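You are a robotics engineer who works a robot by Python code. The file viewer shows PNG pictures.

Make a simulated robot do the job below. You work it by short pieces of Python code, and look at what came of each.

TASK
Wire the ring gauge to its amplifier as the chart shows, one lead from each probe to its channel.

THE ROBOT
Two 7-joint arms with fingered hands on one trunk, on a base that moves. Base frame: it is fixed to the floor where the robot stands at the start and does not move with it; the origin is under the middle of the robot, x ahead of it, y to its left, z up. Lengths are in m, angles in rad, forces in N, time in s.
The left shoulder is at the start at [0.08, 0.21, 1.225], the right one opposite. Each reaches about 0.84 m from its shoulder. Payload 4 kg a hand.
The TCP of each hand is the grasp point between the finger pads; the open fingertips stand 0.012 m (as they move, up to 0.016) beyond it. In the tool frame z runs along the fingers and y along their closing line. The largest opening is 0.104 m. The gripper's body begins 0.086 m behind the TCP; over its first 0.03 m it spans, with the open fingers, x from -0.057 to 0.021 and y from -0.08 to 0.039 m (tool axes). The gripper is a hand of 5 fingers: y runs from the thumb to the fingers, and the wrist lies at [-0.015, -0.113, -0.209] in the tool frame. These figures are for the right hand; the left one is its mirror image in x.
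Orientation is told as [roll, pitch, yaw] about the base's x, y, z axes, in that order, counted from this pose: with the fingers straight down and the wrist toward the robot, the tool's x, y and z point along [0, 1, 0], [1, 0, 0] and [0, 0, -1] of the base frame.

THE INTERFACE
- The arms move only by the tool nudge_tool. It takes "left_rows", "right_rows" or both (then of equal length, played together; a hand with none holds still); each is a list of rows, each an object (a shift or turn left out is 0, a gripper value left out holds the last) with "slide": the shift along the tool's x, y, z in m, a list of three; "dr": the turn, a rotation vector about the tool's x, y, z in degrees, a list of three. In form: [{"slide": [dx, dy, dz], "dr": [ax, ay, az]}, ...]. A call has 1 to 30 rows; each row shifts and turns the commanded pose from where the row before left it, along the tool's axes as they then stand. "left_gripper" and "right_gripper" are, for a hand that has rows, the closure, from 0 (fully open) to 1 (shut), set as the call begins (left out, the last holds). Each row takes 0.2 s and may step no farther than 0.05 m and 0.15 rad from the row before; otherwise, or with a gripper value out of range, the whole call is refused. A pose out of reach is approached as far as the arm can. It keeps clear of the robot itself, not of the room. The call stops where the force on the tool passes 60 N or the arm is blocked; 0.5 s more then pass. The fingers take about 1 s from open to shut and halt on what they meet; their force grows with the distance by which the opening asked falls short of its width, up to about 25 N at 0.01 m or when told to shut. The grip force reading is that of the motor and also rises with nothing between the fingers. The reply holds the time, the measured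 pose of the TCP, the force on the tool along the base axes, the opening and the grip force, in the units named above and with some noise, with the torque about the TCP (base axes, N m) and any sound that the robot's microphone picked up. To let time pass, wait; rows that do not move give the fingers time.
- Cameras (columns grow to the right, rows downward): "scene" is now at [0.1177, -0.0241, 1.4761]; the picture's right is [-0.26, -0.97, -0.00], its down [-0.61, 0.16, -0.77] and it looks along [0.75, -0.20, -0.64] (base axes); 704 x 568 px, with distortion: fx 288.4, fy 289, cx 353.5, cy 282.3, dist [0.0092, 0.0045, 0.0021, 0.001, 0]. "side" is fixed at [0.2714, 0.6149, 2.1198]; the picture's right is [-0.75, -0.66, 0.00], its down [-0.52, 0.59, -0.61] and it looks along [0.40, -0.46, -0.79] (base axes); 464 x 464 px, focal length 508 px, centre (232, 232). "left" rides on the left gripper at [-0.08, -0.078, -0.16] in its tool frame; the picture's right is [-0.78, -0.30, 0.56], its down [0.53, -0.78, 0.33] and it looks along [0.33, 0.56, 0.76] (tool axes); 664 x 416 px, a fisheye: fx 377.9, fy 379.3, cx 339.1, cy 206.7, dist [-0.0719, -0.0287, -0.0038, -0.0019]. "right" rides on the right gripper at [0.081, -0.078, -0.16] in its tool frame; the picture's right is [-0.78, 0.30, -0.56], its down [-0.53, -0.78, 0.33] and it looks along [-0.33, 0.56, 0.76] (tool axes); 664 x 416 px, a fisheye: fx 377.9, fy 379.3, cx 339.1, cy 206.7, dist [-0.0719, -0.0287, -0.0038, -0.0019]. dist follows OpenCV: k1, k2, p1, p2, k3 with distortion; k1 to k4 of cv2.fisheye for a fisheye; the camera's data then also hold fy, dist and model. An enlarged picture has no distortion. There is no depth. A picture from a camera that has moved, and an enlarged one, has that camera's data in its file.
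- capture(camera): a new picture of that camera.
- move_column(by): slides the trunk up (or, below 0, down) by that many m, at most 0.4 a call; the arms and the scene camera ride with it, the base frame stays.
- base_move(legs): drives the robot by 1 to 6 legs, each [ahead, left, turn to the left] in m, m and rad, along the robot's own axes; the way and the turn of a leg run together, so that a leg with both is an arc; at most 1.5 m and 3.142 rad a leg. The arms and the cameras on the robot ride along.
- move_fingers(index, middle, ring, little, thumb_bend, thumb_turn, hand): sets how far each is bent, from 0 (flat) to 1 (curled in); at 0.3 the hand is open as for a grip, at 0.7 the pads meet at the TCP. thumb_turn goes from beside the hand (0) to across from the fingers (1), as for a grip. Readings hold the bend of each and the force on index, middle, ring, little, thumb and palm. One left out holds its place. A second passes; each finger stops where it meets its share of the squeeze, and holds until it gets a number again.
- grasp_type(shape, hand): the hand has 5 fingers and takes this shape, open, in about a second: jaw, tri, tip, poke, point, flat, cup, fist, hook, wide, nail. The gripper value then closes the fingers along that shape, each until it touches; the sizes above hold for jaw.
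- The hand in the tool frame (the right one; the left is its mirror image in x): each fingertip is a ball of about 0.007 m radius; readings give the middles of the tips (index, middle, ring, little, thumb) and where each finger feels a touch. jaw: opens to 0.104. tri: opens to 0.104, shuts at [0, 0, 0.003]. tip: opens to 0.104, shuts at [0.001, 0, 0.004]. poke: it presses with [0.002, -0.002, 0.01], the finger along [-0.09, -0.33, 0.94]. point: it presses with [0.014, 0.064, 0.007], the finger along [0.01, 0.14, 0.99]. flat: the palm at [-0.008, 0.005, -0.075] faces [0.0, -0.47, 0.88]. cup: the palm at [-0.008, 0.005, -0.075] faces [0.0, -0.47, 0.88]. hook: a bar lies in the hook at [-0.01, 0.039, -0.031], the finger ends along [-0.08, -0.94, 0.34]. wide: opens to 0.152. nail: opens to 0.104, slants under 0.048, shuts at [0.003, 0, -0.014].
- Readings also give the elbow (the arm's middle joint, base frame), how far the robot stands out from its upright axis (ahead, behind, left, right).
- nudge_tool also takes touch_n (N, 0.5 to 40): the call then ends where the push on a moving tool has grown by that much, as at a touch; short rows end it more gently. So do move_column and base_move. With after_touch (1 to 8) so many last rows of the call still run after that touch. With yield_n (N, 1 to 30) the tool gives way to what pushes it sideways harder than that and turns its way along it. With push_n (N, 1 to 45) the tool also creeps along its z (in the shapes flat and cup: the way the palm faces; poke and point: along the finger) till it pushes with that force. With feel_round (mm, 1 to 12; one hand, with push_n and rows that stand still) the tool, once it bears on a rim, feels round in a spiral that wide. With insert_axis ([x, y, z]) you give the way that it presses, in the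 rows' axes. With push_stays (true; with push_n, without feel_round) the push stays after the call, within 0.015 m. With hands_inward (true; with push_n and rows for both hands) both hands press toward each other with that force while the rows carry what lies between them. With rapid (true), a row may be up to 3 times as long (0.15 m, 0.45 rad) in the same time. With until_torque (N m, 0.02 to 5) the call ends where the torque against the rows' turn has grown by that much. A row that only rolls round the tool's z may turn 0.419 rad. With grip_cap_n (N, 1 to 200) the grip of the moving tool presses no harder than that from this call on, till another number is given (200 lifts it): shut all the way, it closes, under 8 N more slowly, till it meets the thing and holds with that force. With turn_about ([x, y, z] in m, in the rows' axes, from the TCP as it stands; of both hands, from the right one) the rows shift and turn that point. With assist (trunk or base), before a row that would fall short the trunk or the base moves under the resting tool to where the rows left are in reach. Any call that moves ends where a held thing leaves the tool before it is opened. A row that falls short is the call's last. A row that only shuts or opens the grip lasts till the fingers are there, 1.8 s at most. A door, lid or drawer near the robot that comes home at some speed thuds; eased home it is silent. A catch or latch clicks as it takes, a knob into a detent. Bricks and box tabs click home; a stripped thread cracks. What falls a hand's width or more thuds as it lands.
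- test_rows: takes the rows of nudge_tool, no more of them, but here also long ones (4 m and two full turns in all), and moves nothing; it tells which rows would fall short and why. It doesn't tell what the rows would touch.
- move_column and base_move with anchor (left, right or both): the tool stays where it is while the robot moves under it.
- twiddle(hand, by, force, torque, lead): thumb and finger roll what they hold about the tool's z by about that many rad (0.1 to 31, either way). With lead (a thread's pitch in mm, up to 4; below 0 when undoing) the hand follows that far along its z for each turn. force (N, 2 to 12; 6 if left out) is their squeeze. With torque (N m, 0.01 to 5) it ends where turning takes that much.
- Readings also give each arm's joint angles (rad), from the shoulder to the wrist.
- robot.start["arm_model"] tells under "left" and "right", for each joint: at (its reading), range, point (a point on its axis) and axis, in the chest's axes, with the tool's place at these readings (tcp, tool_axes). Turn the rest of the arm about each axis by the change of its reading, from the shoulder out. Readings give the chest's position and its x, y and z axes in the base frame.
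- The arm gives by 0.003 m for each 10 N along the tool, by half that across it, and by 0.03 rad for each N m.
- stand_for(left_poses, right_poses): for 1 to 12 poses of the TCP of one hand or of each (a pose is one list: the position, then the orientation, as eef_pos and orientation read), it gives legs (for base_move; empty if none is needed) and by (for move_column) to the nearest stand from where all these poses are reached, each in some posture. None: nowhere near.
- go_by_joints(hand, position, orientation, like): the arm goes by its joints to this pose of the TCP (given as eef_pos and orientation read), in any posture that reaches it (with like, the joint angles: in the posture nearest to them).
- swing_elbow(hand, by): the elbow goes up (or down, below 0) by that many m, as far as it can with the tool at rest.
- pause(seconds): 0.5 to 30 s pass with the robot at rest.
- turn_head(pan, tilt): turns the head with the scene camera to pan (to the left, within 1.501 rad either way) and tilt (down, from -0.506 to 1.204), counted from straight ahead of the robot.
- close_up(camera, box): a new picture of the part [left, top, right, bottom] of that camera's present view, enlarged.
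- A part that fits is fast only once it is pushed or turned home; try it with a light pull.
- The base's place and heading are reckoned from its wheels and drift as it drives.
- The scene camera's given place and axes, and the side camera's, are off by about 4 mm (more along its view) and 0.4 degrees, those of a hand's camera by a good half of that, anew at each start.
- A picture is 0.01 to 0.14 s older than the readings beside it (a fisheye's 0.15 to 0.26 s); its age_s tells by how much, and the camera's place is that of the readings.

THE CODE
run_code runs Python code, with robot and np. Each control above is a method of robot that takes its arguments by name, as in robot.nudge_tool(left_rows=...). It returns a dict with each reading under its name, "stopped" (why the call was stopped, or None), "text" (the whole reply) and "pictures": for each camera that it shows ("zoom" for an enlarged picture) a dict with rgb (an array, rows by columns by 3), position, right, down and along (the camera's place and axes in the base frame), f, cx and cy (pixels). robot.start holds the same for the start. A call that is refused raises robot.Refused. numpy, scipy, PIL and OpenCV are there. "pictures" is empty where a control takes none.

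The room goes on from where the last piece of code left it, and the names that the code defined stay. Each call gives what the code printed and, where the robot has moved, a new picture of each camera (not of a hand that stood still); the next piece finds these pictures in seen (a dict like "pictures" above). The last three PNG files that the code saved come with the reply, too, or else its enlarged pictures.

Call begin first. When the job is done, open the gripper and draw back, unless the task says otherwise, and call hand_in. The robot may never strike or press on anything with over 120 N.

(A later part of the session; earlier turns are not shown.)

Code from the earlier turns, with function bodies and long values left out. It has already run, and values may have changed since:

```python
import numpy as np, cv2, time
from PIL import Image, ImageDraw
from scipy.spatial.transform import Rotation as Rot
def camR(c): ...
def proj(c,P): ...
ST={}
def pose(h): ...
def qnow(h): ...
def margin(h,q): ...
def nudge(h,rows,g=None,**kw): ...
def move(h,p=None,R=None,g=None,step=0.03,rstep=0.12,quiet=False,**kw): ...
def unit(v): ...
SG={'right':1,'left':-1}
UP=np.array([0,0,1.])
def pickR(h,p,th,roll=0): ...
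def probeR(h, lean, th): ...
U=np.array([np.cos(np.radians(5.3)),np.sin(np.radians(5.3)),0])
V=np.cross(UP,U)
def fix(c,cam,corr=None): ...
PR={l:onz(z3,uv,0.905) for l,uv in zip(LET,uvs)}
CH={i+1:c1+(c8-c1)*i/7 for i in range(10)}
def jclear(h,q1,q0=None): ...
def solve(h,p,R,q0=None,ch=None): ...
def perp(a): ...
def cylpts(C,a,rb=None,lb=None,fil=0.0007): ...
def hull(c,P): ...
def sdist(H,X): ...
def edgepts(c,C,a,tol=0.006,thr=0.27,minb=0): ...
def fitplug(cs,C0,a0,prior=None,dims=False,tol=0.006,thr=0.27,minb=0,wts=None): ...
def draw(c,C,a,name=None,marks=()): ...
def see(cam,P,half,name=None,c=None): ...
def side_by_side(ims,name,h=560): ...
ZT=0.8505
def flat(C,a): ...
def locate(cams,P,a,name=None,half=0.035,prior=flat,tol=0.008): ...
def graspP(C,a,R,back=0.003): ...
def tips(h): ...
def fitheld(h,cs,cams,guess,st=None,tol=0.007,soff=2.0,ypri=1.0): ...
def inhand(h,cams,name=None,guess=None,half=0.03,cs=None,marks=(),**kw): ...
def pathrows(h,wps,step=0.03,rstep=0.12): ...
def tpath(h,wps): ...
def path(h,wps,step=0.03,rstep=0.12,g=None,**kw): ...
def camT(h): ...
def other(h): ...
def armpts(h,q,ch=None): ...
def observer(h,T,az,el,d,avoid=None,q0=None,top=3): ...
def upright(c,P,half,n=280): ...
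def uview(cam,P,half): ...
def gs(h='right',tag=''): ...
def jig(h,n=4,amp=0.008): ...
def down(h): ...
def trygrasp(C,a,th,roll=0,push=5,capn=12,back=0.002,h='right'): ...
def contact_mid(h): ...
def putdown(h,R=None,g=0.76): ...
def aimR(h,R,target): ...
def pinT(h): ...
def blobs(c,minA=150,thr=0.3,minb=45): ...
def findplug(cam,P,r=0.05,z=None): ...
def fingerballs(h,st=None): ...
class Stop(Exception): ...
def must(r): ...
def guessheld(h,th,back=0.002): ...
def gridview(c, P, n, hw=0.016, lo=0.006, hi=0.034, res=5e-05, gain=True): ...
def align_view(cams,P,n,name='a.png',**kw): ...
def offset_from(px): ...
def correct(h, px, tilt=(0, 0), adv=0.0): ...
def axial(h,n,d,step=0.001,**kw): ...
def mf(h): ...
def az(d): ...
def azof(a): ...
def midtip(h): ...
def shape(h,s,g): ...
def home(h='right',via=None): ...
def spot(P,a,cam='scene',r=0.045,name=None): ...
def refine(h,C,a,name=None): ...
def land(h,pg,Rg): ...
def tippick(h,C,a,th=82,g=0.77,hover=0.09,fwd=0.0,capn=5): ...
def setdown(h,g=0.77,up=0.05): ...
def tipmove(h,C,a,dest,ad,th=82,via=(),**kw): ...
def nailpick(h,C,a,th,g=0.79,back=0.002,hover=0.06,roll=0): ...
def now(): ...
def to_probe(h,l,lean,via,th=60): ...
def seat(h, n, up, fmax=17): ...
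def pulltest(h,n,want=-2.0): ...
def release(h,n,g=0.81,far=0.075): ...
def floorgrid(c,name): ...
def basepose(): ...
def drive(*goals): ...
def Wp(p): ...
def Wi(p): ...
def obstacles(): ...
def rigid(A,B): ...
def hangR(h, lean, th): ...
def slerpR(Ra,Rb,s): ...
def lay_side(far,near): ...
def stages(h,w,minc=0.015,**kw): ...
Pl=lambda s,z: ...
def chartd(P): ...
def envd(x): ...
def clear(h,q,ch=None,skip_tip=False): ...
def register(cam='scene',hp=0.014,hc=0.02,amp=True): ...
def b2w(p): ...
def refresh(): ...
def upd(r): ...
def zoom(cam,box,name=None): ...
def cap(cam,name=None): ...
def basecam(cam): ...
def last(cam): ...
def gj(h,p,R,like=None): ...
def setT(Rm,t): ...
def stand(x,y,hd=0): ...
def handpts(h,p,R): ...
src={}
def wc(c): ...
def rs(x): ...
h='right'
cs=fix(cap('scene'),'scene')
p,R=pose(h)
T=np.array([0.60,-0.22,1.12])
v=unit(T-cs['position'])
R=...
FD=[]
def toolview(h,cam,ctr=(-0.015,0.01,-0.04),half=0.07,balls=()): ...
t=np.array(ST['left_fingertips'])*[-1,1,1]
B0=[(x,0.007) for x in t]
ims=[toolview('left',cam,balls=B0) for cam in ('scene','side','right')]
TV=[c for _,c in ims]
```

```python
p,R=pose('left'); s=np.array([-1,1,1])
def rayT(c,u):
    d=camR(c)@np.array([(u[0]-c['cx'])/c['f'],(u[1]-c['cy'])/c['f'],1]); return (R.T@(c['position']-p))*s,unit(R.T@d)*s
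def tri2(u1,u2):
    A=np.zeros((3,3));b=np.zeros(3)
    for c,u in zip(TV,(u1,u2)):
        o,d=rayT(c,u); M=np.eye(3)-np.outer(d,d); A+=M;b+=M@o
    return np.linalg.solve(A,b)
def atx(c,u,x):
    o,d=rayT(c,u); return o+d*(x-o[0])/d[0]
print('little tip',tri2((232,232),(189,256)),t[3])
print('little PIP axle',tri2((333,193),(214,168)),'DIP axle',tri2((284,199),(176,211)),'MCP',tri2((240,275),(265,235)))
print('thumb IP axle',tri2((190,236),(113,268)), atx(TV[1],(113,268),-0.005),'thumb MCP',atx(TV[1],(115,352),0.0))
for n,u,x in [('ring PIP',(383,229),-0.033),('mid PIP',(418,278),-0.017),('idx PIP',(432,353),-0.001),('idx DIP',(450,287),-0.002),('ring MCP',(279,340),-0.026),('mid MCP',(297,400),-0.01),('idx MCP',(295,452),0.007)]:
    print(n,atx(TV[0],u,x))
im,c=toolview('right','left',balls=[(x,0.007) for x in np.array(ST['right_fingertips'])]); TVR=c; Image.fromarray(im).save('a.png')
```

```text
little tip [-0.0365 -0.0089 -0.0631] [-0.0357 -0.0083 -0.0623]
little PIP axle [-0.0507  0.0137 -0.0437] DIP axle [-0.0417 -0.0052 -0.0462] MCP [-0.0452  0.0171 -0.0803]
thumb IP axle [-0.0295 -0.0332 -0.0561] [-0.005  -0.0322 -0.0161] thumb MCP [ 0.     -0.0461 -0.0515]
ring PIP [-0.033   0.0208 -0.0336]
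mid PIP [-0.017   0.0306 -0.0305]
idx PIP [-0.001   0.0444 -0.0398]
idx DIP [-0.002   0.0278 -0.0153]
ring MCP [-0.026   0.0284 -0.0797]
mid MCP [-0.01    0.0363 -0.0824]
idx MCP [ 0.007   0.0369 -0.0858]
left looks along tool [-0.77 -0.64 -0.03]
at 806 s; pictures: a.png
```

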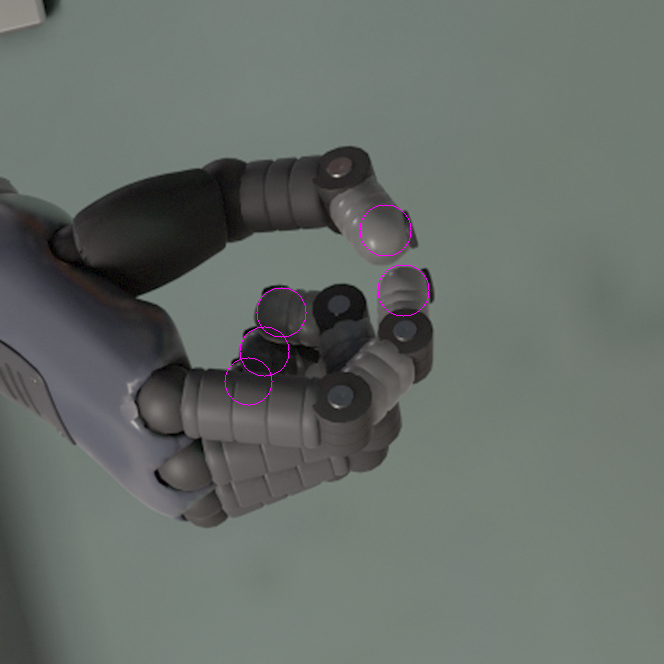

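```python
code='''
NAILCH=[[((0.007,0.037,-0.082),0.009),((0.006,0.043,-0.036),0.0085),((0.005,0.027,-0.015),0.008),((0.0045,0.011,-0.0144),0.007)],
[((-0.010,0.036,-0.080),0.009),((-0.010,0.028,-0.030),0.0085),((-0.009,0.001,-0.029),0.008),((-0.008,-0.004,-0.047),0.007)],
[((-0.026,0.028,-0.080),0.009),((-0.026,0.020,-0.034),0.0085),((-0.025,-0.004,-0.037),0.008),((-0.025,-0.007,-0.055),0.007)],
[((-0.044,0.017,-0.080),0.009),((-0.043,0.013,-0.044),0.008),((-0.036,-0.005,-0.046),0.007),((-0.036,-0.008,-0.062),0.007)],
[((-0.005,-0.04,-0.10),0.016),((0,-0.045,-0.052),0.01),((0.002,-0.032,-0.022),0.0085),((0.0027,-0.011,-0.0155),0.007)]]
def nailballs(h,opening=0.0):
    out=[]
    for i,ch in enumerate(NAILCH):
        ch=[(np.array(a,float),r) for a,r in ch]
        if i in(0,4):
            for k,w in enumerate((0,0.5,0.9,1)): ch[k][0][1]+=(1 if i==0 else -1)*opening/2*w
        for (a,ra),(b,rb) in zip(ch,ch[1:]):
            for s in (0,0.33,0.67): out.append(np.r_[(a+(b-a)*s)*[SG[h],1,1],ra+(rb-ra)*s,i])
        out.append(np.r_[ch[-1][0]*[SG[h],1,1],ch[-1][1],i])
    for a,r in [((-0.04,0.005,-0.105),0.018),((-0.015,0.015,-0.1),0.022),((0.003,0.01,-0.1),0.02),((-0.018,-0.03,-0.135),0.038),((0.081,-0.078,-0.16),0.024),((-0.015,-0.113,-0.209),0.05)]: out.append(np.r_[np.array(a)*[SG[h],1,1],r,5])
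    return np.array(out)
def segd(X,A,B):
    d=B-A; t=np.clip((X-A)@d/(d@d),0,1); return np.linalg.norm(X-A-t[:,None]*d,axis=1)
RC=np.mean(list(PR.values()),0)
def fineclear(h,p,R,probes,chans,opening=0.0,detail=False):
    B=nailballs(h,opening); X=p+B[:,:3]@R.T; r=B[:,3]; o=[]
    def add(d,k): i=int(np.argmin(d-r)); o.append((round(float((d-r)[i]),4),k,int(B[i,4])))
    for l in probes:
        add(np.minimum(segd(X,PR[l],PR[l]+UP*0.021)-0.007,segd(X,PR[l],PR[l]+UP*0.036)-0.003),l)
    for k in chans:
        add(np.minimum(segd(X,CH[k],CH[k]-U*0.021)-0.007,segd(X,CH[k],CH[k]-U*0.036)-0.003),k)
    rho=np.linalg.norm((X-RC)[:,:2],axis=1); add(np.hypot(np.maximum(rho-0.108,0),np.maximum(X[:,2]-0.896,0)),'ring')
    add(X[:,2]-ZT,'table')
    f=(CH[5]-X)@U; v=(X-(CH[5]+CH[6])/2)@V
    add(np.linalg.norm(np.c_[np.maximum(f,0),np.maximum(np.abs(v)-0.177,0),np.maximum(X[:,2]-1.006,0)],axis=1),'amp')
    add(np.array([chartd(x) for x in X]),'chart')
    o.sort(key=lambda z:z[0]); return o[:4] if detail else o[0]
def nomheld(h,th): 
    at=np.array([SG[h]*np.sin(np.radians(th)),0,np.cos(np.radians(th))]); return np.array([0.0045*SG[h],-0.001,-0.0115])+at*0.0005,at
'''
open('lib21.py','w').write(code); exec(code)
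B=nailballs('right')
im,c=toolview('right','left',balls=[(b[:3],b[3]) for b in B]); im2,c=toolview('left','scene',balls=[(b[:3],b[3]) for b in B]); side_by_side([im,im2],'a.png')
allp=list(PR)
for h,sg in(('right',1),('left',-1)):
  print(h)
  for k in range(1,11):
    s=''
    for th in (62,70,78):
      best=[]
      for roll in range(10,70,5):
        R=pickR(h,U,th,roll*sg); Ct,at=nomheld(h,th); nb=[j for j in range(1,11) if (j-k)*sg<0]
        c1=min(fineclear(h,CH[k]-U*d-R@(Ct+at*0.013),R,allp,nb,op) for d,op in((0,0.008),(0.013,0)))
        best.append((c1[0],roll,c1[1],c1[2]))
      s+='  th%d %s'%(th,max(best))
    print(k,s)
```

```text
left looks along tool [-0.77 -0.64 -0.03]
scene looks along tool [ 0.62 -0.61  0.49]
right
1   th62 (0.0069, 60, 'amp', 0)  th70 (0.0065, 65, 'amp', 0)  th78 (0.006, 65, 'amp', 0)
2   th62 (0.0068, 50, 'amp', 0)  th70 (0.0063, 55, 'amp', 0)  th78 (0.0058, 60, 'amp', 0)
3   th62 (0.0067, 35, 'K', 3)  th70 (0.0062, 45, 'amp', 0)  th78 (0.0057, 50, 'amp', 0)
4   th62 (0.0028, 20, 3, 4)  th70 (0.0062, 30, 'A', 2)  th78 (0.0059, 50, 'amp', 0)
5   th62 (0.0024, 20, 4, 4)  th70 (0.0051, 25, 'B', 2)  th78 (0.0057, 35, 'amp', 0)
6   th62 (0.0069, 40, 'amp', 0)  th70 (0.0064, 55, 'amp', 0)  th78 (0.006, 65, 'amp', 0)
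7   th62 (0.0068, 65, 'amp', 0)  th70 (0.0064, 65, 'amp', 0)  th78 (0.0059, 65, 'amp', 0)
8   th62 (0.007, 65, 'amp', 0)  th70 (0.0065, 65, 'amp', 0)  th78 (0.006, 65, 'amp', 0)
9   th62 (0.0071, 65, 'amp', 0)  th70 (0.0067, 65, 'amp', 0)  th78 (0.0062, 65, 'amp', 0)
10   th62 (0.0069, 65, 'amp', 0)  th70 (0.0065, 65, 'amp', 0)  th78 (0.006, 65, 'amp', 0)
left
1   th62 (-0.0024, 10, 2, 4)  th70 (-0.004, 10, 'chart', 0)  th78 (-0.0061, 10, 'chart', 0)
2   th62 (0.0068, 65, 'amp', 0)  th70 (0.0063, 50, 'amp', 0)  th78 (0.0058, 40, 'amp', 0)
3   th62 (0.0067, 65, 'amp', 0)  th70 (0.0062, 65, 'amp', 0)  th78 (0.0057, 55, 'amp', 0)
4   th62 (0.0069, 35, 'amp', 0)  th70 (0.0064, 60, 'amp', 0)  th78 (0.0059, 65, 'amp', 0)
Traceback (most recent call last):
  File "code115", line 49, in <module>
    c1=min(fineclear(h,CH[k]-U*d-R@(Ct+at*0.013),R,allp,nb,op) for d,op in((0,0.008),(0.013,0)))
TypeError: '<' not supported between instances of 'str' and 'int'
at 806 s; pictures: a.png
```

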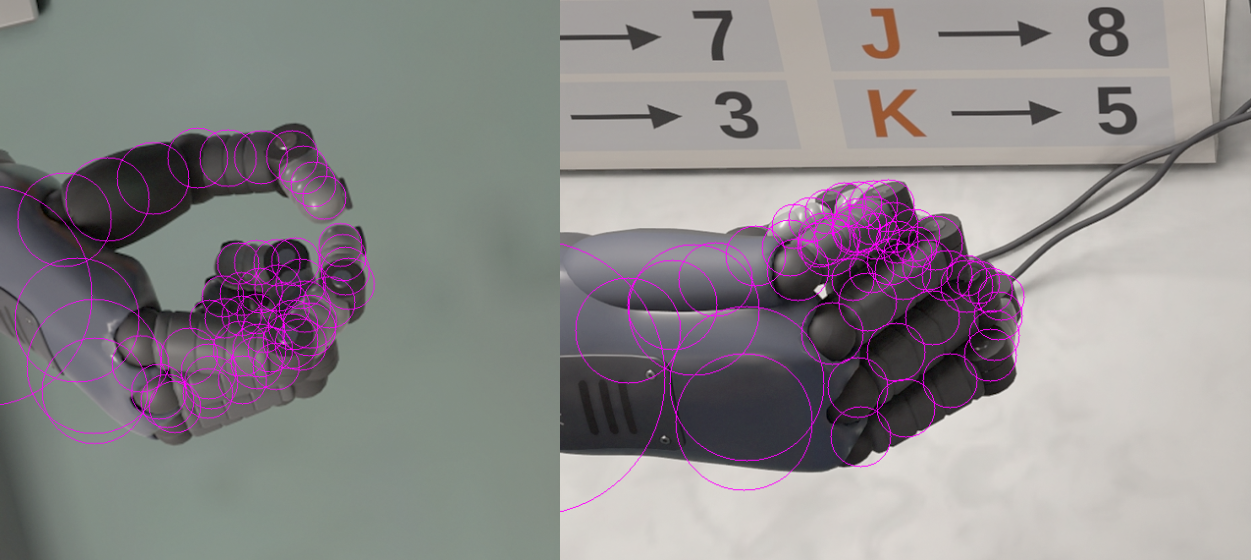

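```python
def leanscan(l,plugged,h,ths=(60,66),leans=None):
    s=''
    for lean in (leans if leans is not None else (range(150,330,10) if h=='right' else range(60,220,10))):
        cs=[]
        for th in ths:
            R=probeR(h,lean,th); Ct,at=nomheld(h,th); p=PR[l]-R@(Ct+at*0.013)
            B=[x for x in fineclear(h,p,R,plugged,[],0.012,detail=True) if not(x[1]=='ring' and x[2]<5)]
            cs.append(B[0])
        c=min(cs,key=lambda z:z[0]); s+=' %d:%.0f%s'%(lean,c[0]*1e3,str(c[1])[0])
    return s
pl=list('ABCK')
for l in 'DJEHFG':
    for h in('right','left'): print(l,h,leanscan(l,pl,h))
    pl.append(l)
```

```text
D right  150:14C 160:20C 170:25C 180:25t 190:25t 200:25t 210:25t 220:25t 230:25t 240:25C 250:21C 260:16C 270:10C 280:-8a 290:-29a 300:-49a 310:-49a 320:-49a
D left  60:-49a 70:-49a 80:-49a 90:-39a 100:-12r 110:-16r 120:-18r 130:-16r 140:-12r 150:-4r 160:5r 170:25t 180:25t 190:25t 200:25t 210:25t
J right  150:25t 160:25t 170:25t 180:25t 190:25t 200:25t 210:22K 220:-4r 230:-11r 240:-16r 250:-18r 260:-16r 270:-12r 280:-35a 290:-49a 300:-49a 310:-49a 320:-49a
J left  60:-49a 70:-37a 80:-50c 90:-34c 100:-8c 110:15K 120:20K 130:24K 140:25t 150:25t 160:25t 170:25t 180:25t 190:25t 200:25K 210:20K
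E right  150:25t 160:25t 170:25t 180:25t 190:25t 200:25t 210:22D 220:18D 230:12D 240:6D 250:-0D 260:-6D 270:-9D 280:-12D 290:-18a 300:-41a 310:-49a 320:-49a
E left  60:-49a 70:-44a 80:-23a 90:-17r 100:-14r 110:-8r 120:1r 130:24D 140:25t 150:25t 160:25t 170:25t 180:25t 190:25t 200:25D 210:20D
H right  150:14J 160:20J 170:25J 180:25t 190:25t 200:25t 210:25t 220:25t 230:25t 240:20E 250:2r 260:-7r 270:-13r 280:-17r 290:-20a 300:-42a 310:-49a 320:-49a
H left  60:-49a 70:-45a 80:-21c 90:-12J 100:-9J 110:-7J 120:-1J 130:5J 140:12J 150:17J 160:22J 170:25t 180:25t 190:25t 200:25t 210:25t
F right  150:17H 160:22H 170:24E 180:20E 190:15E 200:8E 210:2E 220:-4E 230:-9E 240:-11E 250:-11E 260:-4E 270:2E 280:5D 290:1D 300:-16a 310:-33a 320:-44a
F left  60:-35a 70:-19a 80:-3r 90:10H 100:4H 110:-1H 120:3H 130:7H 140:13H 150:19H 160:25t 170:22E 180:17E 190:11E 200:5E 210:-0E
G right  150:-4H 160:-0H 170:5F 180:-2F 190:-7F 200:-9F 210:-12F 220:-7F 230:-1F 240:5F 250:3E 260:-1E 270:4E 280:8F 290:-1r 300:-16a 310:-33a 320:-44a
G left  60:-35a 70:-19a 80:1J 90:5J 100:2H 110:-3H 120:-10H 130:-11H 140:-9H 150:-5H 160:2H 170:2F 180:-2F 190:-7F 200:-11F 210:-12F
at 806 s; pictures: none, as the robot has not moved
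```

```python
basecam('scene')
c1=see('scene',np.array([0.86,-0.27,ZT+0.02]),0.17); c2=see('side',np.array([0.88,-0.3,ZT+0.02]),0.2)
Image.fromarray(c1['rgb']).resize((1056,852),Image.LANCZOS).save('a.png'); Image.fromarray(c2['rgb']).resize((928,928),Image.LANCZOS).save('b.png')
```

```text
at 806 s; pictures: a.png, b.png
```

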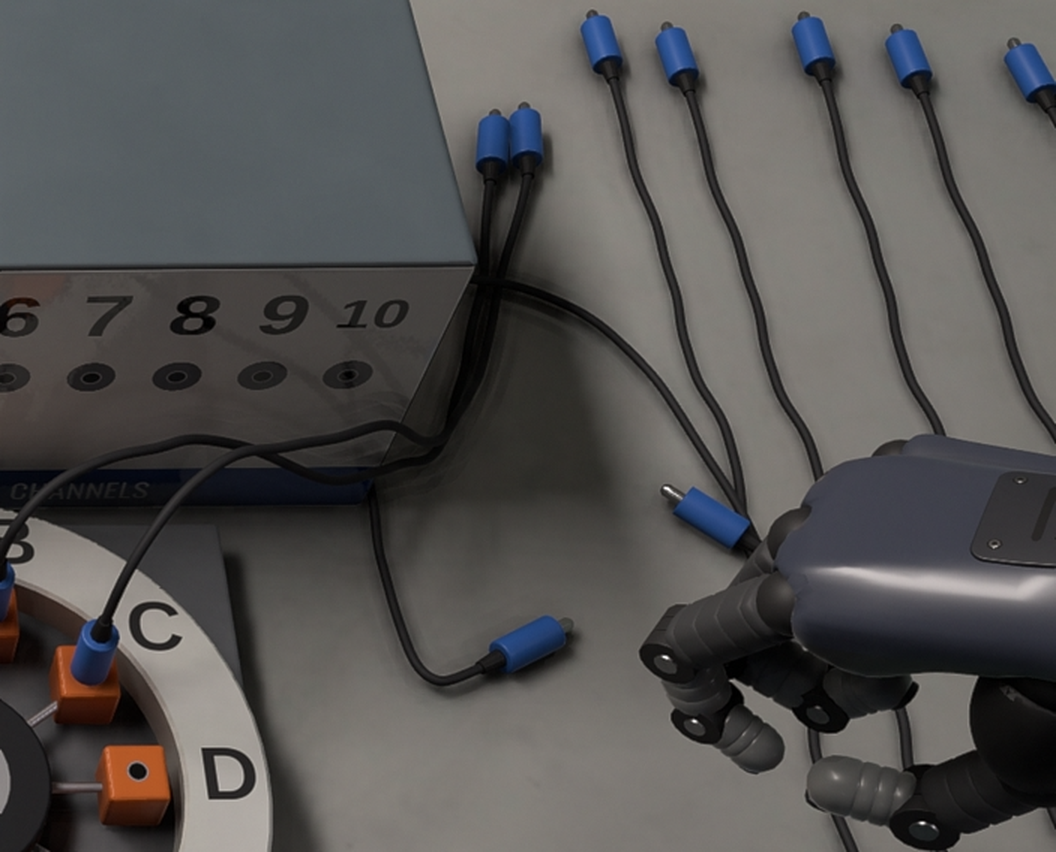

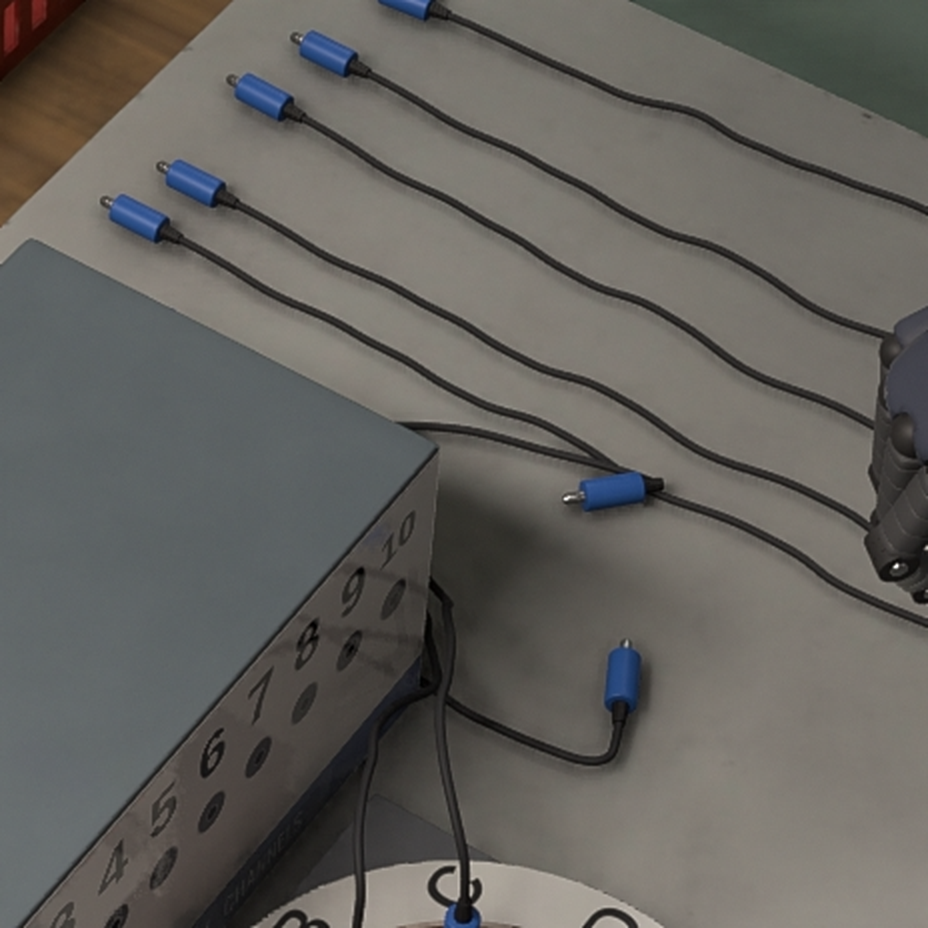

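```python
def rays(c,uv):
    uv=np.array(uv,float); d=np.c_[(uv[:,0]-c['cx'])/c['f'],(uv[:,1]-c['cy'])/c['f'],np.ones(len(uv))]@camR(c).T; return d/np.linalg.norm(d,axis=1)[:,None]
def densify(uv,n=20):
    uv=np.array(uv,float); return np.vstack([a+(b-a)*t for a,b in zip(uv,uv[1:]) for t in np.linspace(0,1,n,endpoint=False)]+[uv[-1]])
def curve3(ca,ua,cb,ub):
    da=rays(ca,ua); db=rays(cb,densify(ub)); oa,ob=ca['position'],cb['position']; out=[]
    for d in da:
        n=np.cross(d,db); e=np.abs(n@(ob-oa))/np.linalg.norm(n,axis=1); j=np.argmin(e)
        t=np.linalg.lstsq(np.c_[d,-db[j]],ob-oa,rcond=None)[0]; out.append(np.r_[oa+d*t[0],e[j]])
    return np.array(out)
Cs=np.array([(105,620),(120,580),(150,522),(190,478),(235,452),(300,440),(385,425),(430,438)])/1.5
Cd=np.array([(465,905),(460,860),(448,800),(440,740),(440,690),(450,640),(445,600),(432,582)])/2
Bs=np.array([(5,550),(35,500),(80,470),(150,447),(215,440),(270,458),(330,478),(400,462)])/1.5
Bd=np.array([(358,928),(358,850),(362,800),(372,760),(377,725),(400,703),(435,685),(437,660),(428,620)])/2
print(curve3(c1,Cs,c2,Cd)); print(curve3(c1,Bs,c2,Bd))
```

```text
[[ 0.7167 -0.0889  0.9323  0.0001]
 [ 0.7225 -0.0913  0.951   0.0005]
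 [ 0.7358 -0.0989  0.9691  0.0004]
 [ 0.7497 -0.1115  0.9774  0.    ]
 [ 0.7628 -0.1276  0.9762  0.0004]
 [ 0.7798 -0.1543  0.9623  0.0003]
 [ 0.808  -0.1934  0.9362  0.0002]
 [ 0.8297 -0.2223  0.8996  0.0002]]
[[ 0.7393 -0.0524  0.9378  0.0007]
 [ 0.7476 -0.0604  0.9593  0.0006]
 [ 0.7585 -0.0755  0.9641  0.0001]
 [ 0.7732 -0.101   0.9604  0.    ]
 [ 0.7864 -0.1269  0.949   0.0001]
 [ 0.793  -0.1512  0.9305  0.    ]
 [ 0.7994 -0.1785  0.9109  0.0002]
 [ 0.8282 -0.2147  0.8836  0.0002]]
at 806 s; pictures: none, as the robot has not moved
```

```python
h='right'; shape(h,'tip',0.8); gs(h)
Pc=np.array([0.7497,-0.1115,0.9774]); Rg=pickR(h,az(135),88,-12)
print('tool z',Rg[:,2],'tool y',Rg[:,1])
pg=Pc-Rg@np.array([0.002,0,-0.011])
print(fineclear(h,pg,Rg,list('ABCK'),[],0.014,detail=True))
must(path(h,[(pg-Rg[:,2]*0.08,Rg),(pg-Rg[:,2]*0.03,Rg)],step=0.03,rstep=0.14))
must(move(h,pg,Rg,step=0.008,touch_n=3))
side_by_side([uview('right',Pc,0.05),uview('side',Pc,0.07)],'a.png')
```

```text
gap 0.0185 f [0.0, 0.0, 0.0, 0.1, 0.0, 0.0] tips [-0.0005  0.0173  0.0039] [ 0.0007 -0.019   0.0033] touch None 
tool z [ 0.1222  0.1716 -0.9776] tool y [0.6917 0.6917 0.2079]
[(0.0254, 'amp', 3), (0.0523, 'C', 4), (0.0637, 'B', 0), (0.0751, 'ring', 4)]
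right at [ 0.7495 -0.1179  0.9952] err mm 2.0 F [ 0.53 -0.36  0.  ] gap 0.0182 q [ 1.24  0.57 -1.4   1.69  1.   -1.01 -0.53] stop: None
right at [ 0.7534 -0.1097  0.9661] err mm 1.7 deg 0.5 F [-0.33 -0.83  0.1 ] stop: None
at 813 s; pictures: scene, right, side, a.png
```

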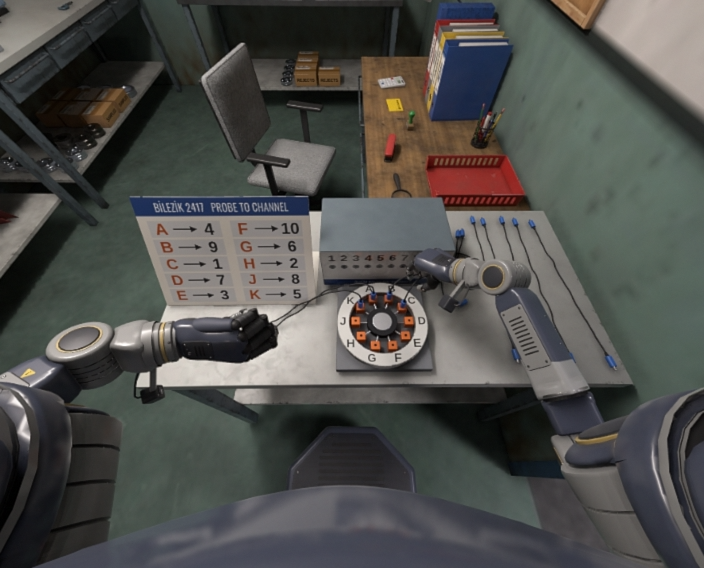

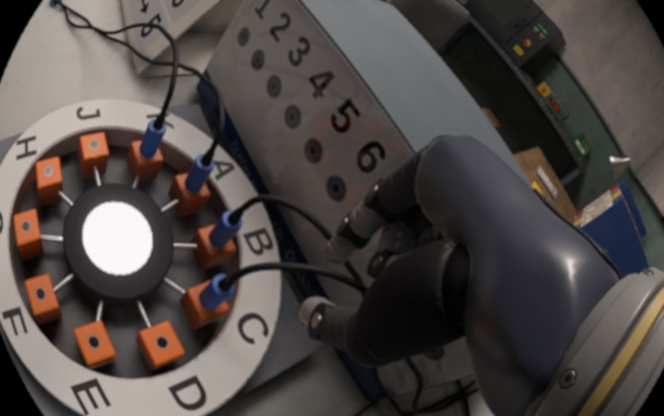

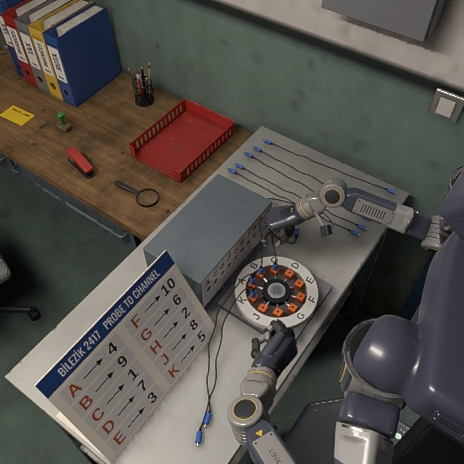

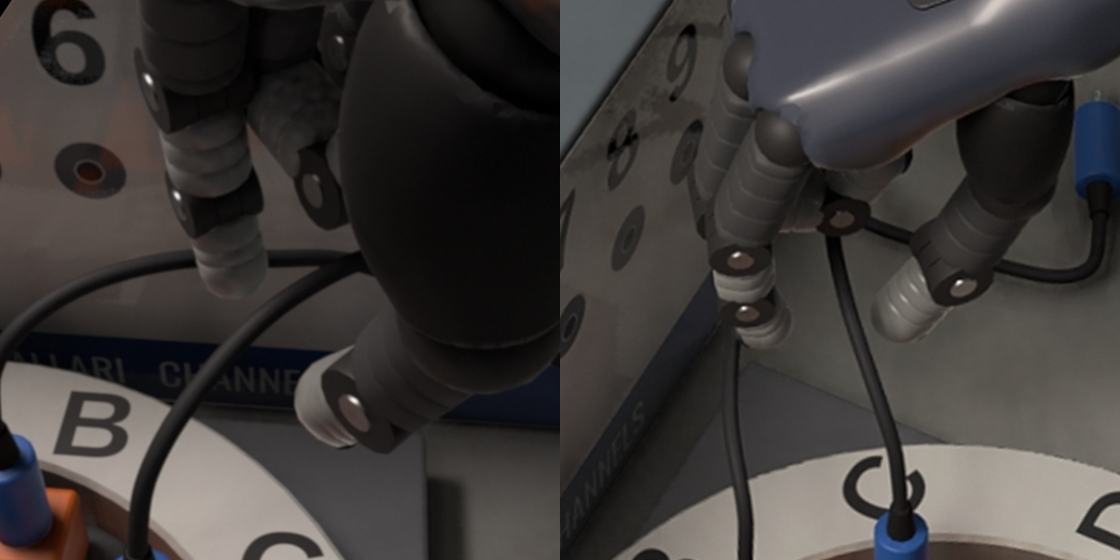

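```python
nudge(h,[{}]*3,g=1.0,grip_cap_n=5); gs(h)
p,R=pose(h)
r=path(h,[(np.array([0.72,-0.165,0.965]),R),(np.array([0.66,-0.21,0.95]),R)],step=0.01,touch_n=2.5); gs(h)
Image.fromarray(uview('side',np.array([0.76,-0.2,0.9]),0.16)).save('a.png')
```

```text
gap 0.0 f [0.0, 0.0, 0.0, 0.0, 0.1, 0.0] tips [0.0021 0.0031 0.004 ] [ 0.001  -0.007   0.0034] touch None 
right at [ 0.7327 -0.144   0.9657] err mm 99.5 F [0.06 0.51 0.4 ] gap 0.0 q [ 1.43  0.5  -1.5   1.66  1.04 -1.   -0.7 ] stop: stopped in row 5 (right hand): the force on the tool changed by as much as was asked; the commanded pose now lies on the row's line, as far along as the tool got
 gap 0.0 f [0.0, 0.0, 0.0, 0.0, 0.0, 0.0] tips [0.0021 0.0031 0.004 ] [ 0.001  -0.007   0.0034] touch None stopped in row 5 (right hand): the force on the tool changed by as much as was asked; the commanded pose now lies on the row's line, as far along as the tool got
at 817 s; pictures: scene, right, side, a.png
```

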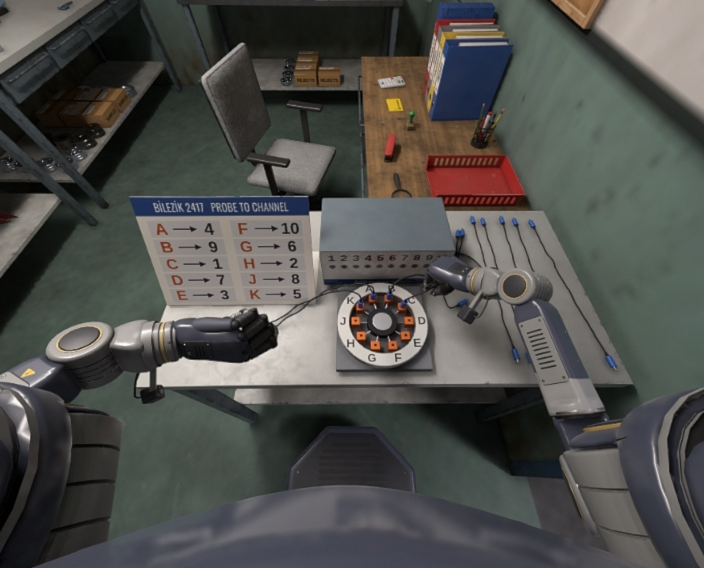

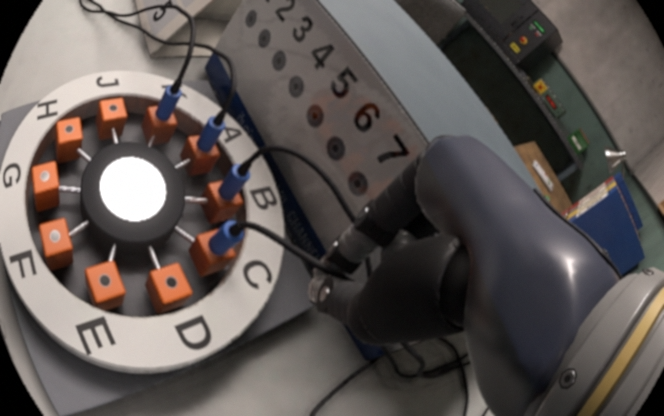

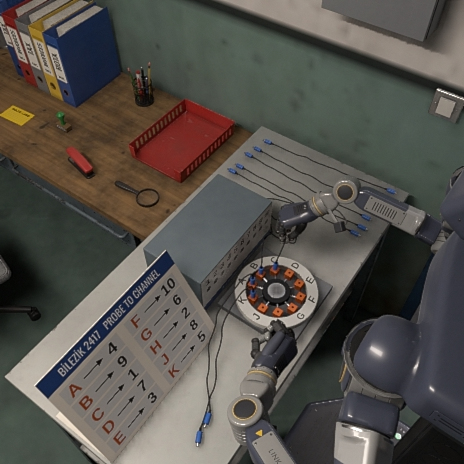

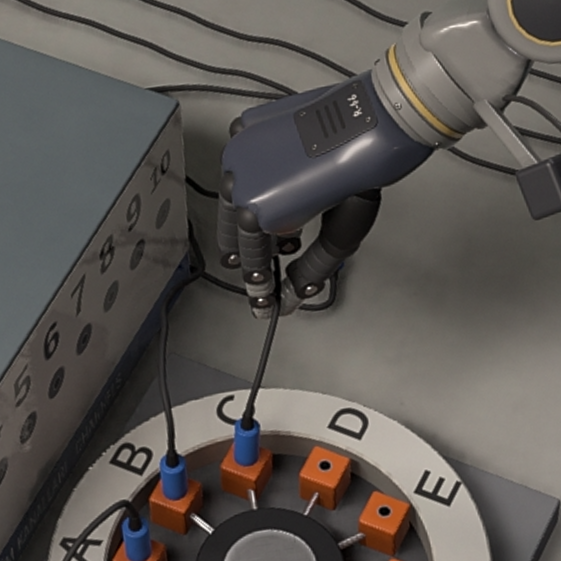

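```python
p,R=pose(h)
r=path(h,[(np.array([0.755,-0.18,0.955]),R),(np.array([0.775,-0.225,0.935]),R)],step=0.006,touch_n=3); gs(h)
print(fineclear(h,*pose(h),list('ABCK'),[],0.0,detail=True))
Image.fromarray(uview('side',np.array([0.76,-0.2,0.9]),0.16)).save('a.png')
```

```text
right at [ 0.7754 -0.2245  0.935 ] err mm 0.6 F [-0.36  0.77  0.5 ] gap 0.0 q [ 1.3   0.62 -1.31  1.33  1.32 -0.98 -1.01] stop: None
 gap 0.0 f [0.0, 0.1, 0.0, 0.0, 0.1, 0.1] tips [0.0021 0.0031 0.004 ] [ 0.0002 -0.006   0.0025] touch None 
[(0.0208, 'amp', 0), (0.0904, 'table', 4), (0.1077, 'ring', 0), (0.1279, 'C', 0)]
at 821 s; pictures: scene, right, side, a.png
```

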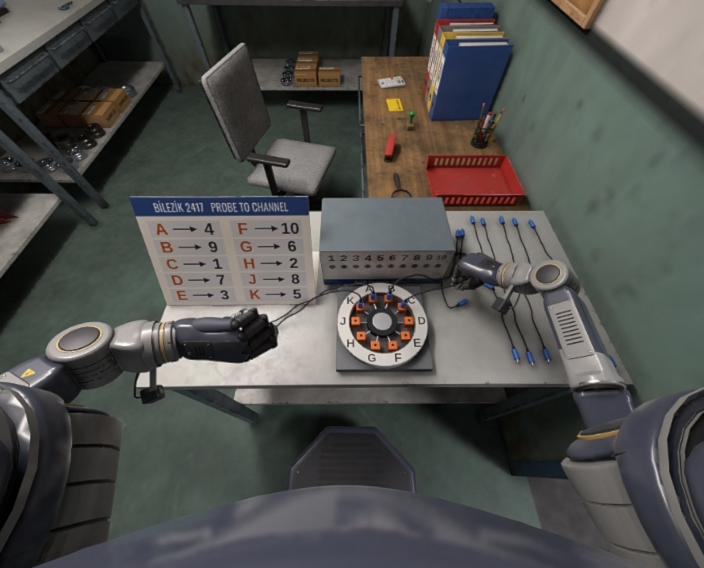

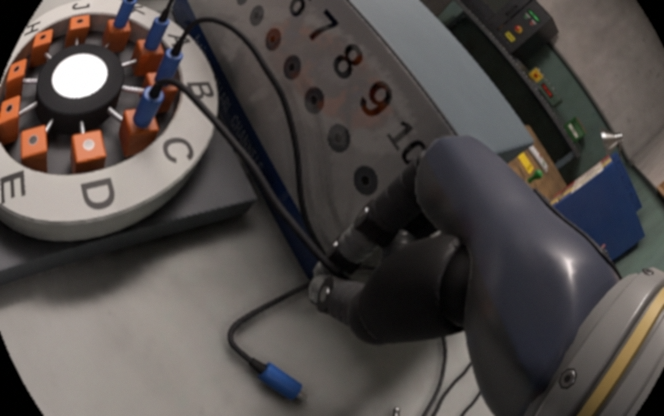

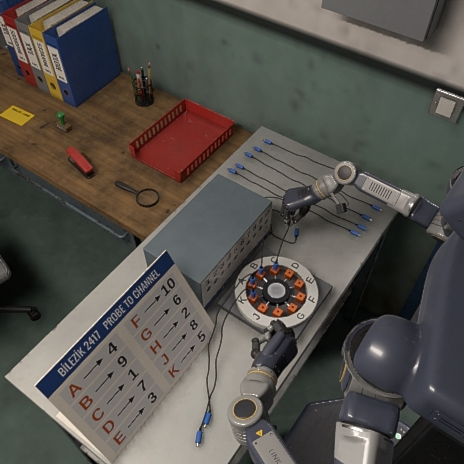

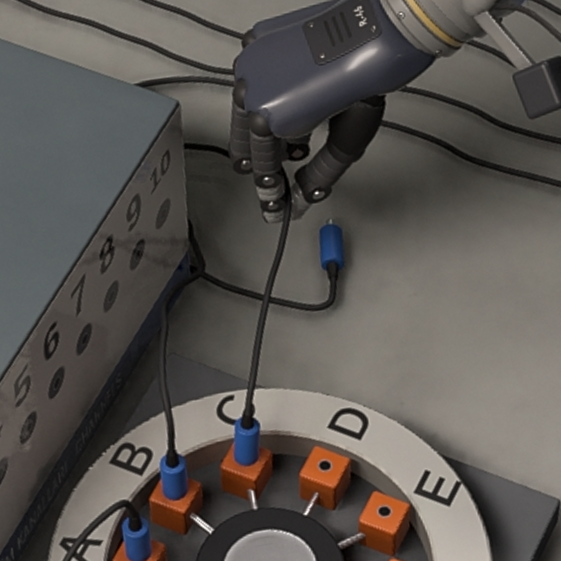

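```python
p,R=pose(h); Cc=PR['C']
w=[(np.array([0.785,-0.285,0.93]),R)]+[(np.r_[(Cc+az(d)*0.208)[:2],0.925],R) for d in (275,260,245,232)]
r=path(h,w,step=0.008,touch_n=3); gs(h)
basecam('scene'); c1=see('scene',np.array([0.8,-0.27,ZT+0.02]),0.2,'b.png')
Image.fromarray(uview('side',np.array([0.74,-0.22,0.9]),0.18)).save('a.png')
```

```text
right at [ 0.7828 -0.2788  0.9291] err mm 197.2 F [-0.35  1.88  0.5 ] gap 0.0 q [ 1.28  0.7  -1.24  1.18  1.45 -1.03 -1.17] stop: stopped in row 9 (right hand): the force on the tool changed by as much as was asked; the commanded pose now lies on the row's line, as far along as the tool got
 gap 0.0 f [0.1, 0.0, 0.0, 0.1, 0.1, 0.0] tips [0.0021 0.0031 0.004 ] [ 0.0002 -0.006   0.0025] touch None stopped in row 9 (right hand): the force on the tool changed by as much as was asked; the commanded pose now lies on the row's line, as far along as the tool got
at 824 s; pictures: scene, right, side, b.png, a.png
```

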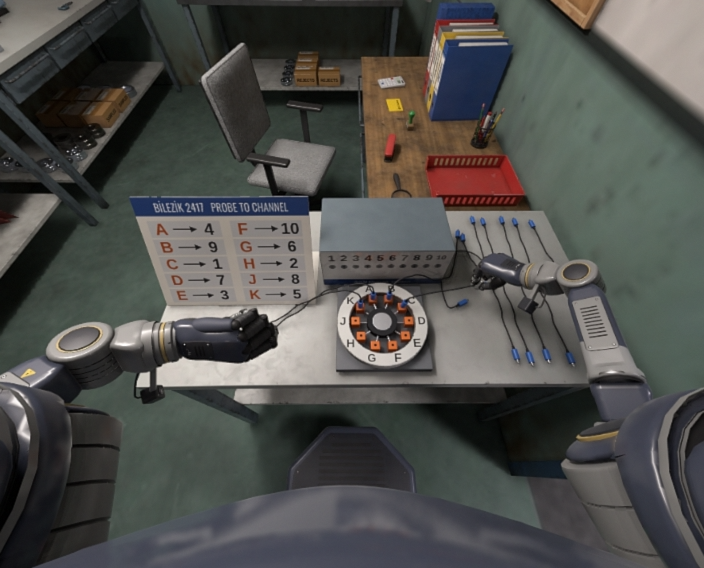

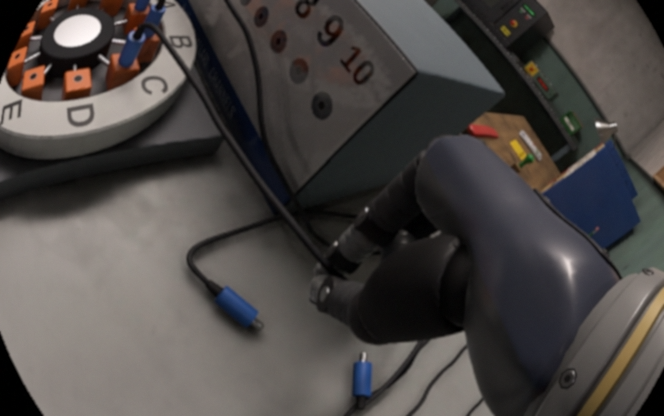

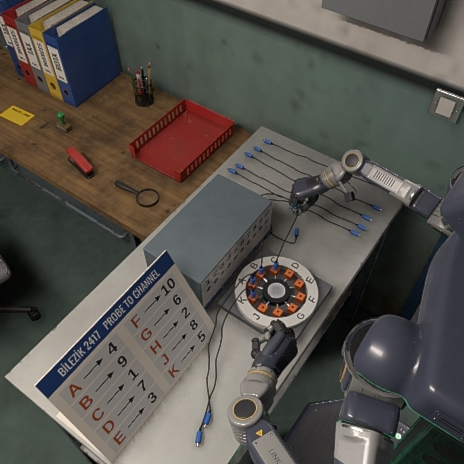

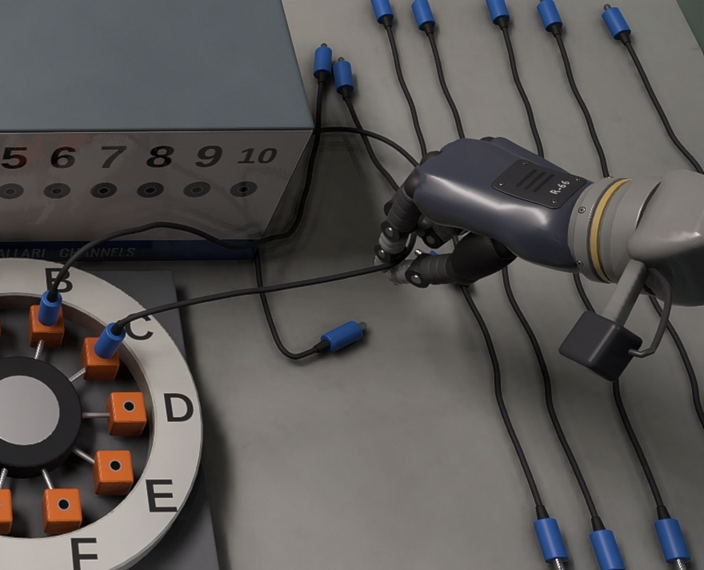

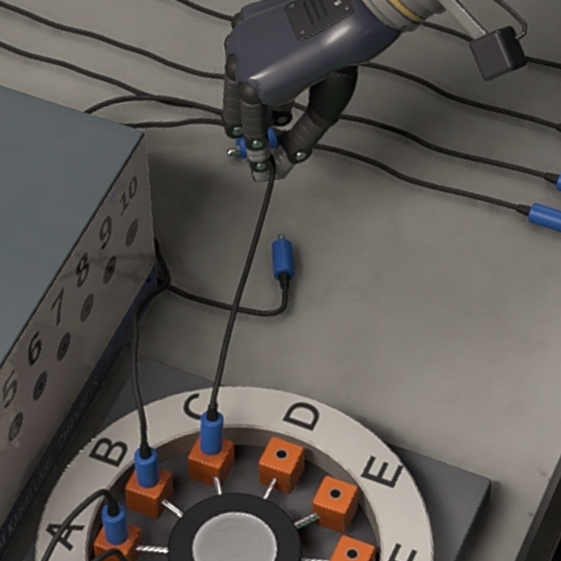

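```python
p,R=pose(h)
w=[(np.r_[(Cc+az(d)*0.185)[:2],0.925],R) for d in (285,270,255,240,228)]
r=path(h,w,step=0.01,touch_n=3); gs(h)
basecam('scene'); c1=see('scene',np.array([0.8,-0.27,ZT+0.02]),0.2,'b.png')
Image.fromarray(uview('side',np.array([0.74,-0.22,0.9]),0.18)).save('a.png')
```

```text
right at [ 0.5943 -0.2273  0.9236] err mm 3.2 F [ 1.02  1.09 -0.3 ] gap 0.0 q [ 1.71 -0.26 -0.69  1.81  0.7  -1.75 -1.64] stop: None
 gap 0.0 f [0.0, 0.0, 0.1, 0.0, 0.0, 0.0] tips [0.0021 0.0031 0.004 ] [ 0.0002 -0.006   0.0025] touch None
at 834 s; pictures: scene, right, side, b.png, a.png
```

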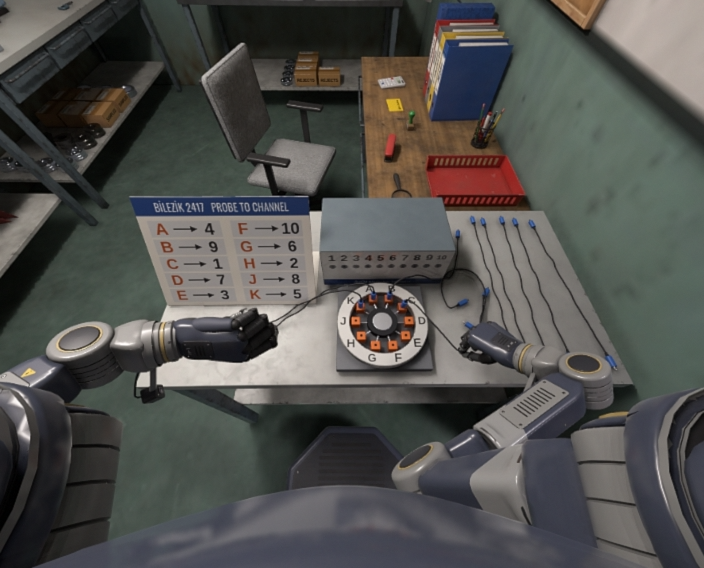

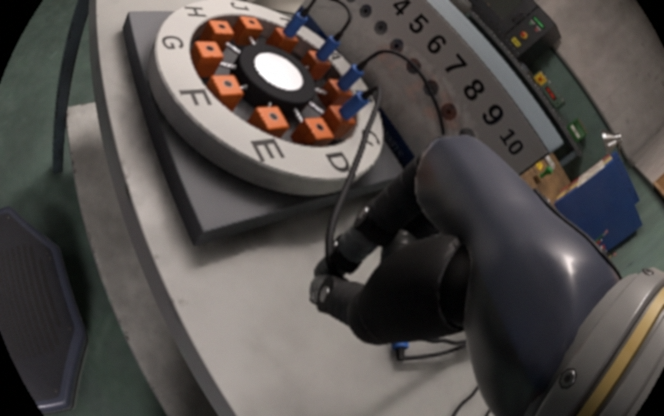

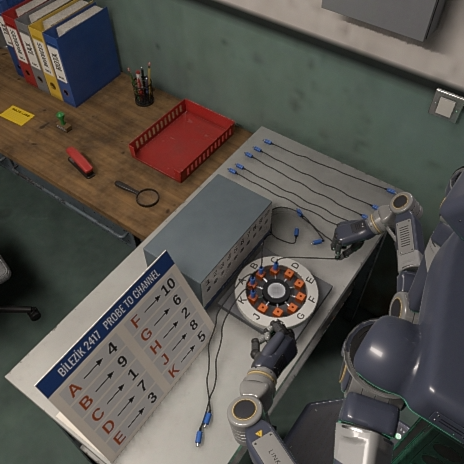

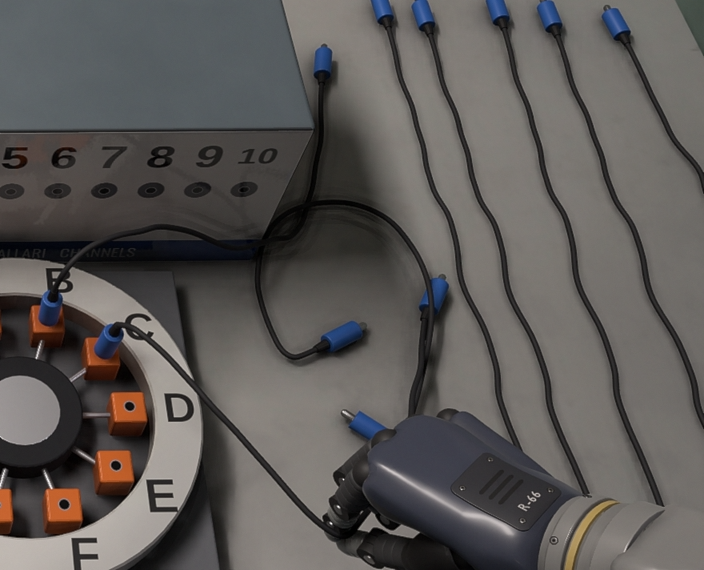

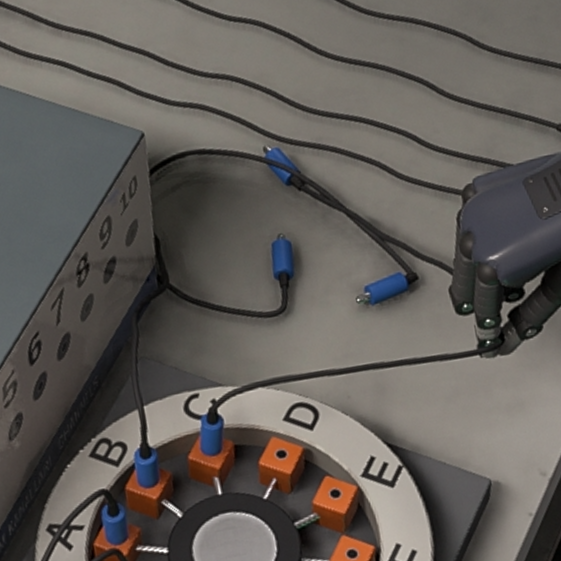

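```python
p,R=pose(h)
must(path(h,[(np.array([0.615,-0.215,0.875]),R)],step=0.01,touch_n=3))
nudge(h,[{}]*3,g=0.65); p,R=pose(h)
must(path(h,[(p+UP*0.07,R)],step=0.015,touch_n=2))
home(via=np.array([0.60,-0.25,1.02]))
p,R=pose(h); must(path(h,[(np.array([0.52,-0.30,1.10]),R)],step=0.04))
basecam('scene'); c1=see('scene',np.array([0.76,-0.27,ZT+0.02]),0.14,'b.png')
Image.fromarray(uview('side',np.array([0.74,-0.26,0.86]),0.14)).save('a.png')
```

```text
right at [ 0.6129 -0.2128  0.8761] err mm 3.2 F [ 0.6   0.05 -0.9 ] gap 0.0 q [ 1.52 -0.22 -0.61  1.64  0.74 -1.55 -1.66] stop: None
right at [ 0.6127 -0.2133  0.9462] err mm 0.2 F [ 0.35  0.63 -0.6 ] gap 0.0374 q [ 1.48 -0.19 -0.62  1.86  0.76 -1.69 -1.46] stop: None
right at [ 0.6013 -0.2501  1.0219] err mm 2.3 F [-0.35 -0.63  0.5 ] gap 0.0374 q [ 1.5   0.   -0.59  2.    0.93 -1.89 -1.24] stop: None
plan [ 1.68  0.84 -1.45  1.82  1.44 -1.5  -0.88] e 0.0000 clear (0.149, 'ring', 0)
right gj [ 0.6194 -0.2607  1.0396] q [ 1.69  0.8  -1.42  1.84  1.41 -1.54 -0.88] elbow [ 0.309 -0.407  1.145] stop None
NOT MOVED: right hand would fall short: row 1 (row 1: joint 1, 6 at its end (1 is at the shoulder); short by 0.022 m and 0.0 rad; another posture of the arm reaches the last pose; with assist the robot looks for a place from which the rows are in reach)
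Traceback (most recent call last):
  File "code124", line 6, in <module>
    p,R=pose(h); must(path(h,[(np.array([0.52,-0.30,1.10]),R)],step=0.04))
                 ~~~~^^^^^^^^^^^^^^^^^^^^^^^^^^^^^^^^^^^^^^^^^^^^^^^^^^^^^
Stop: None
at 845 s; pictures: scene, right, side
```

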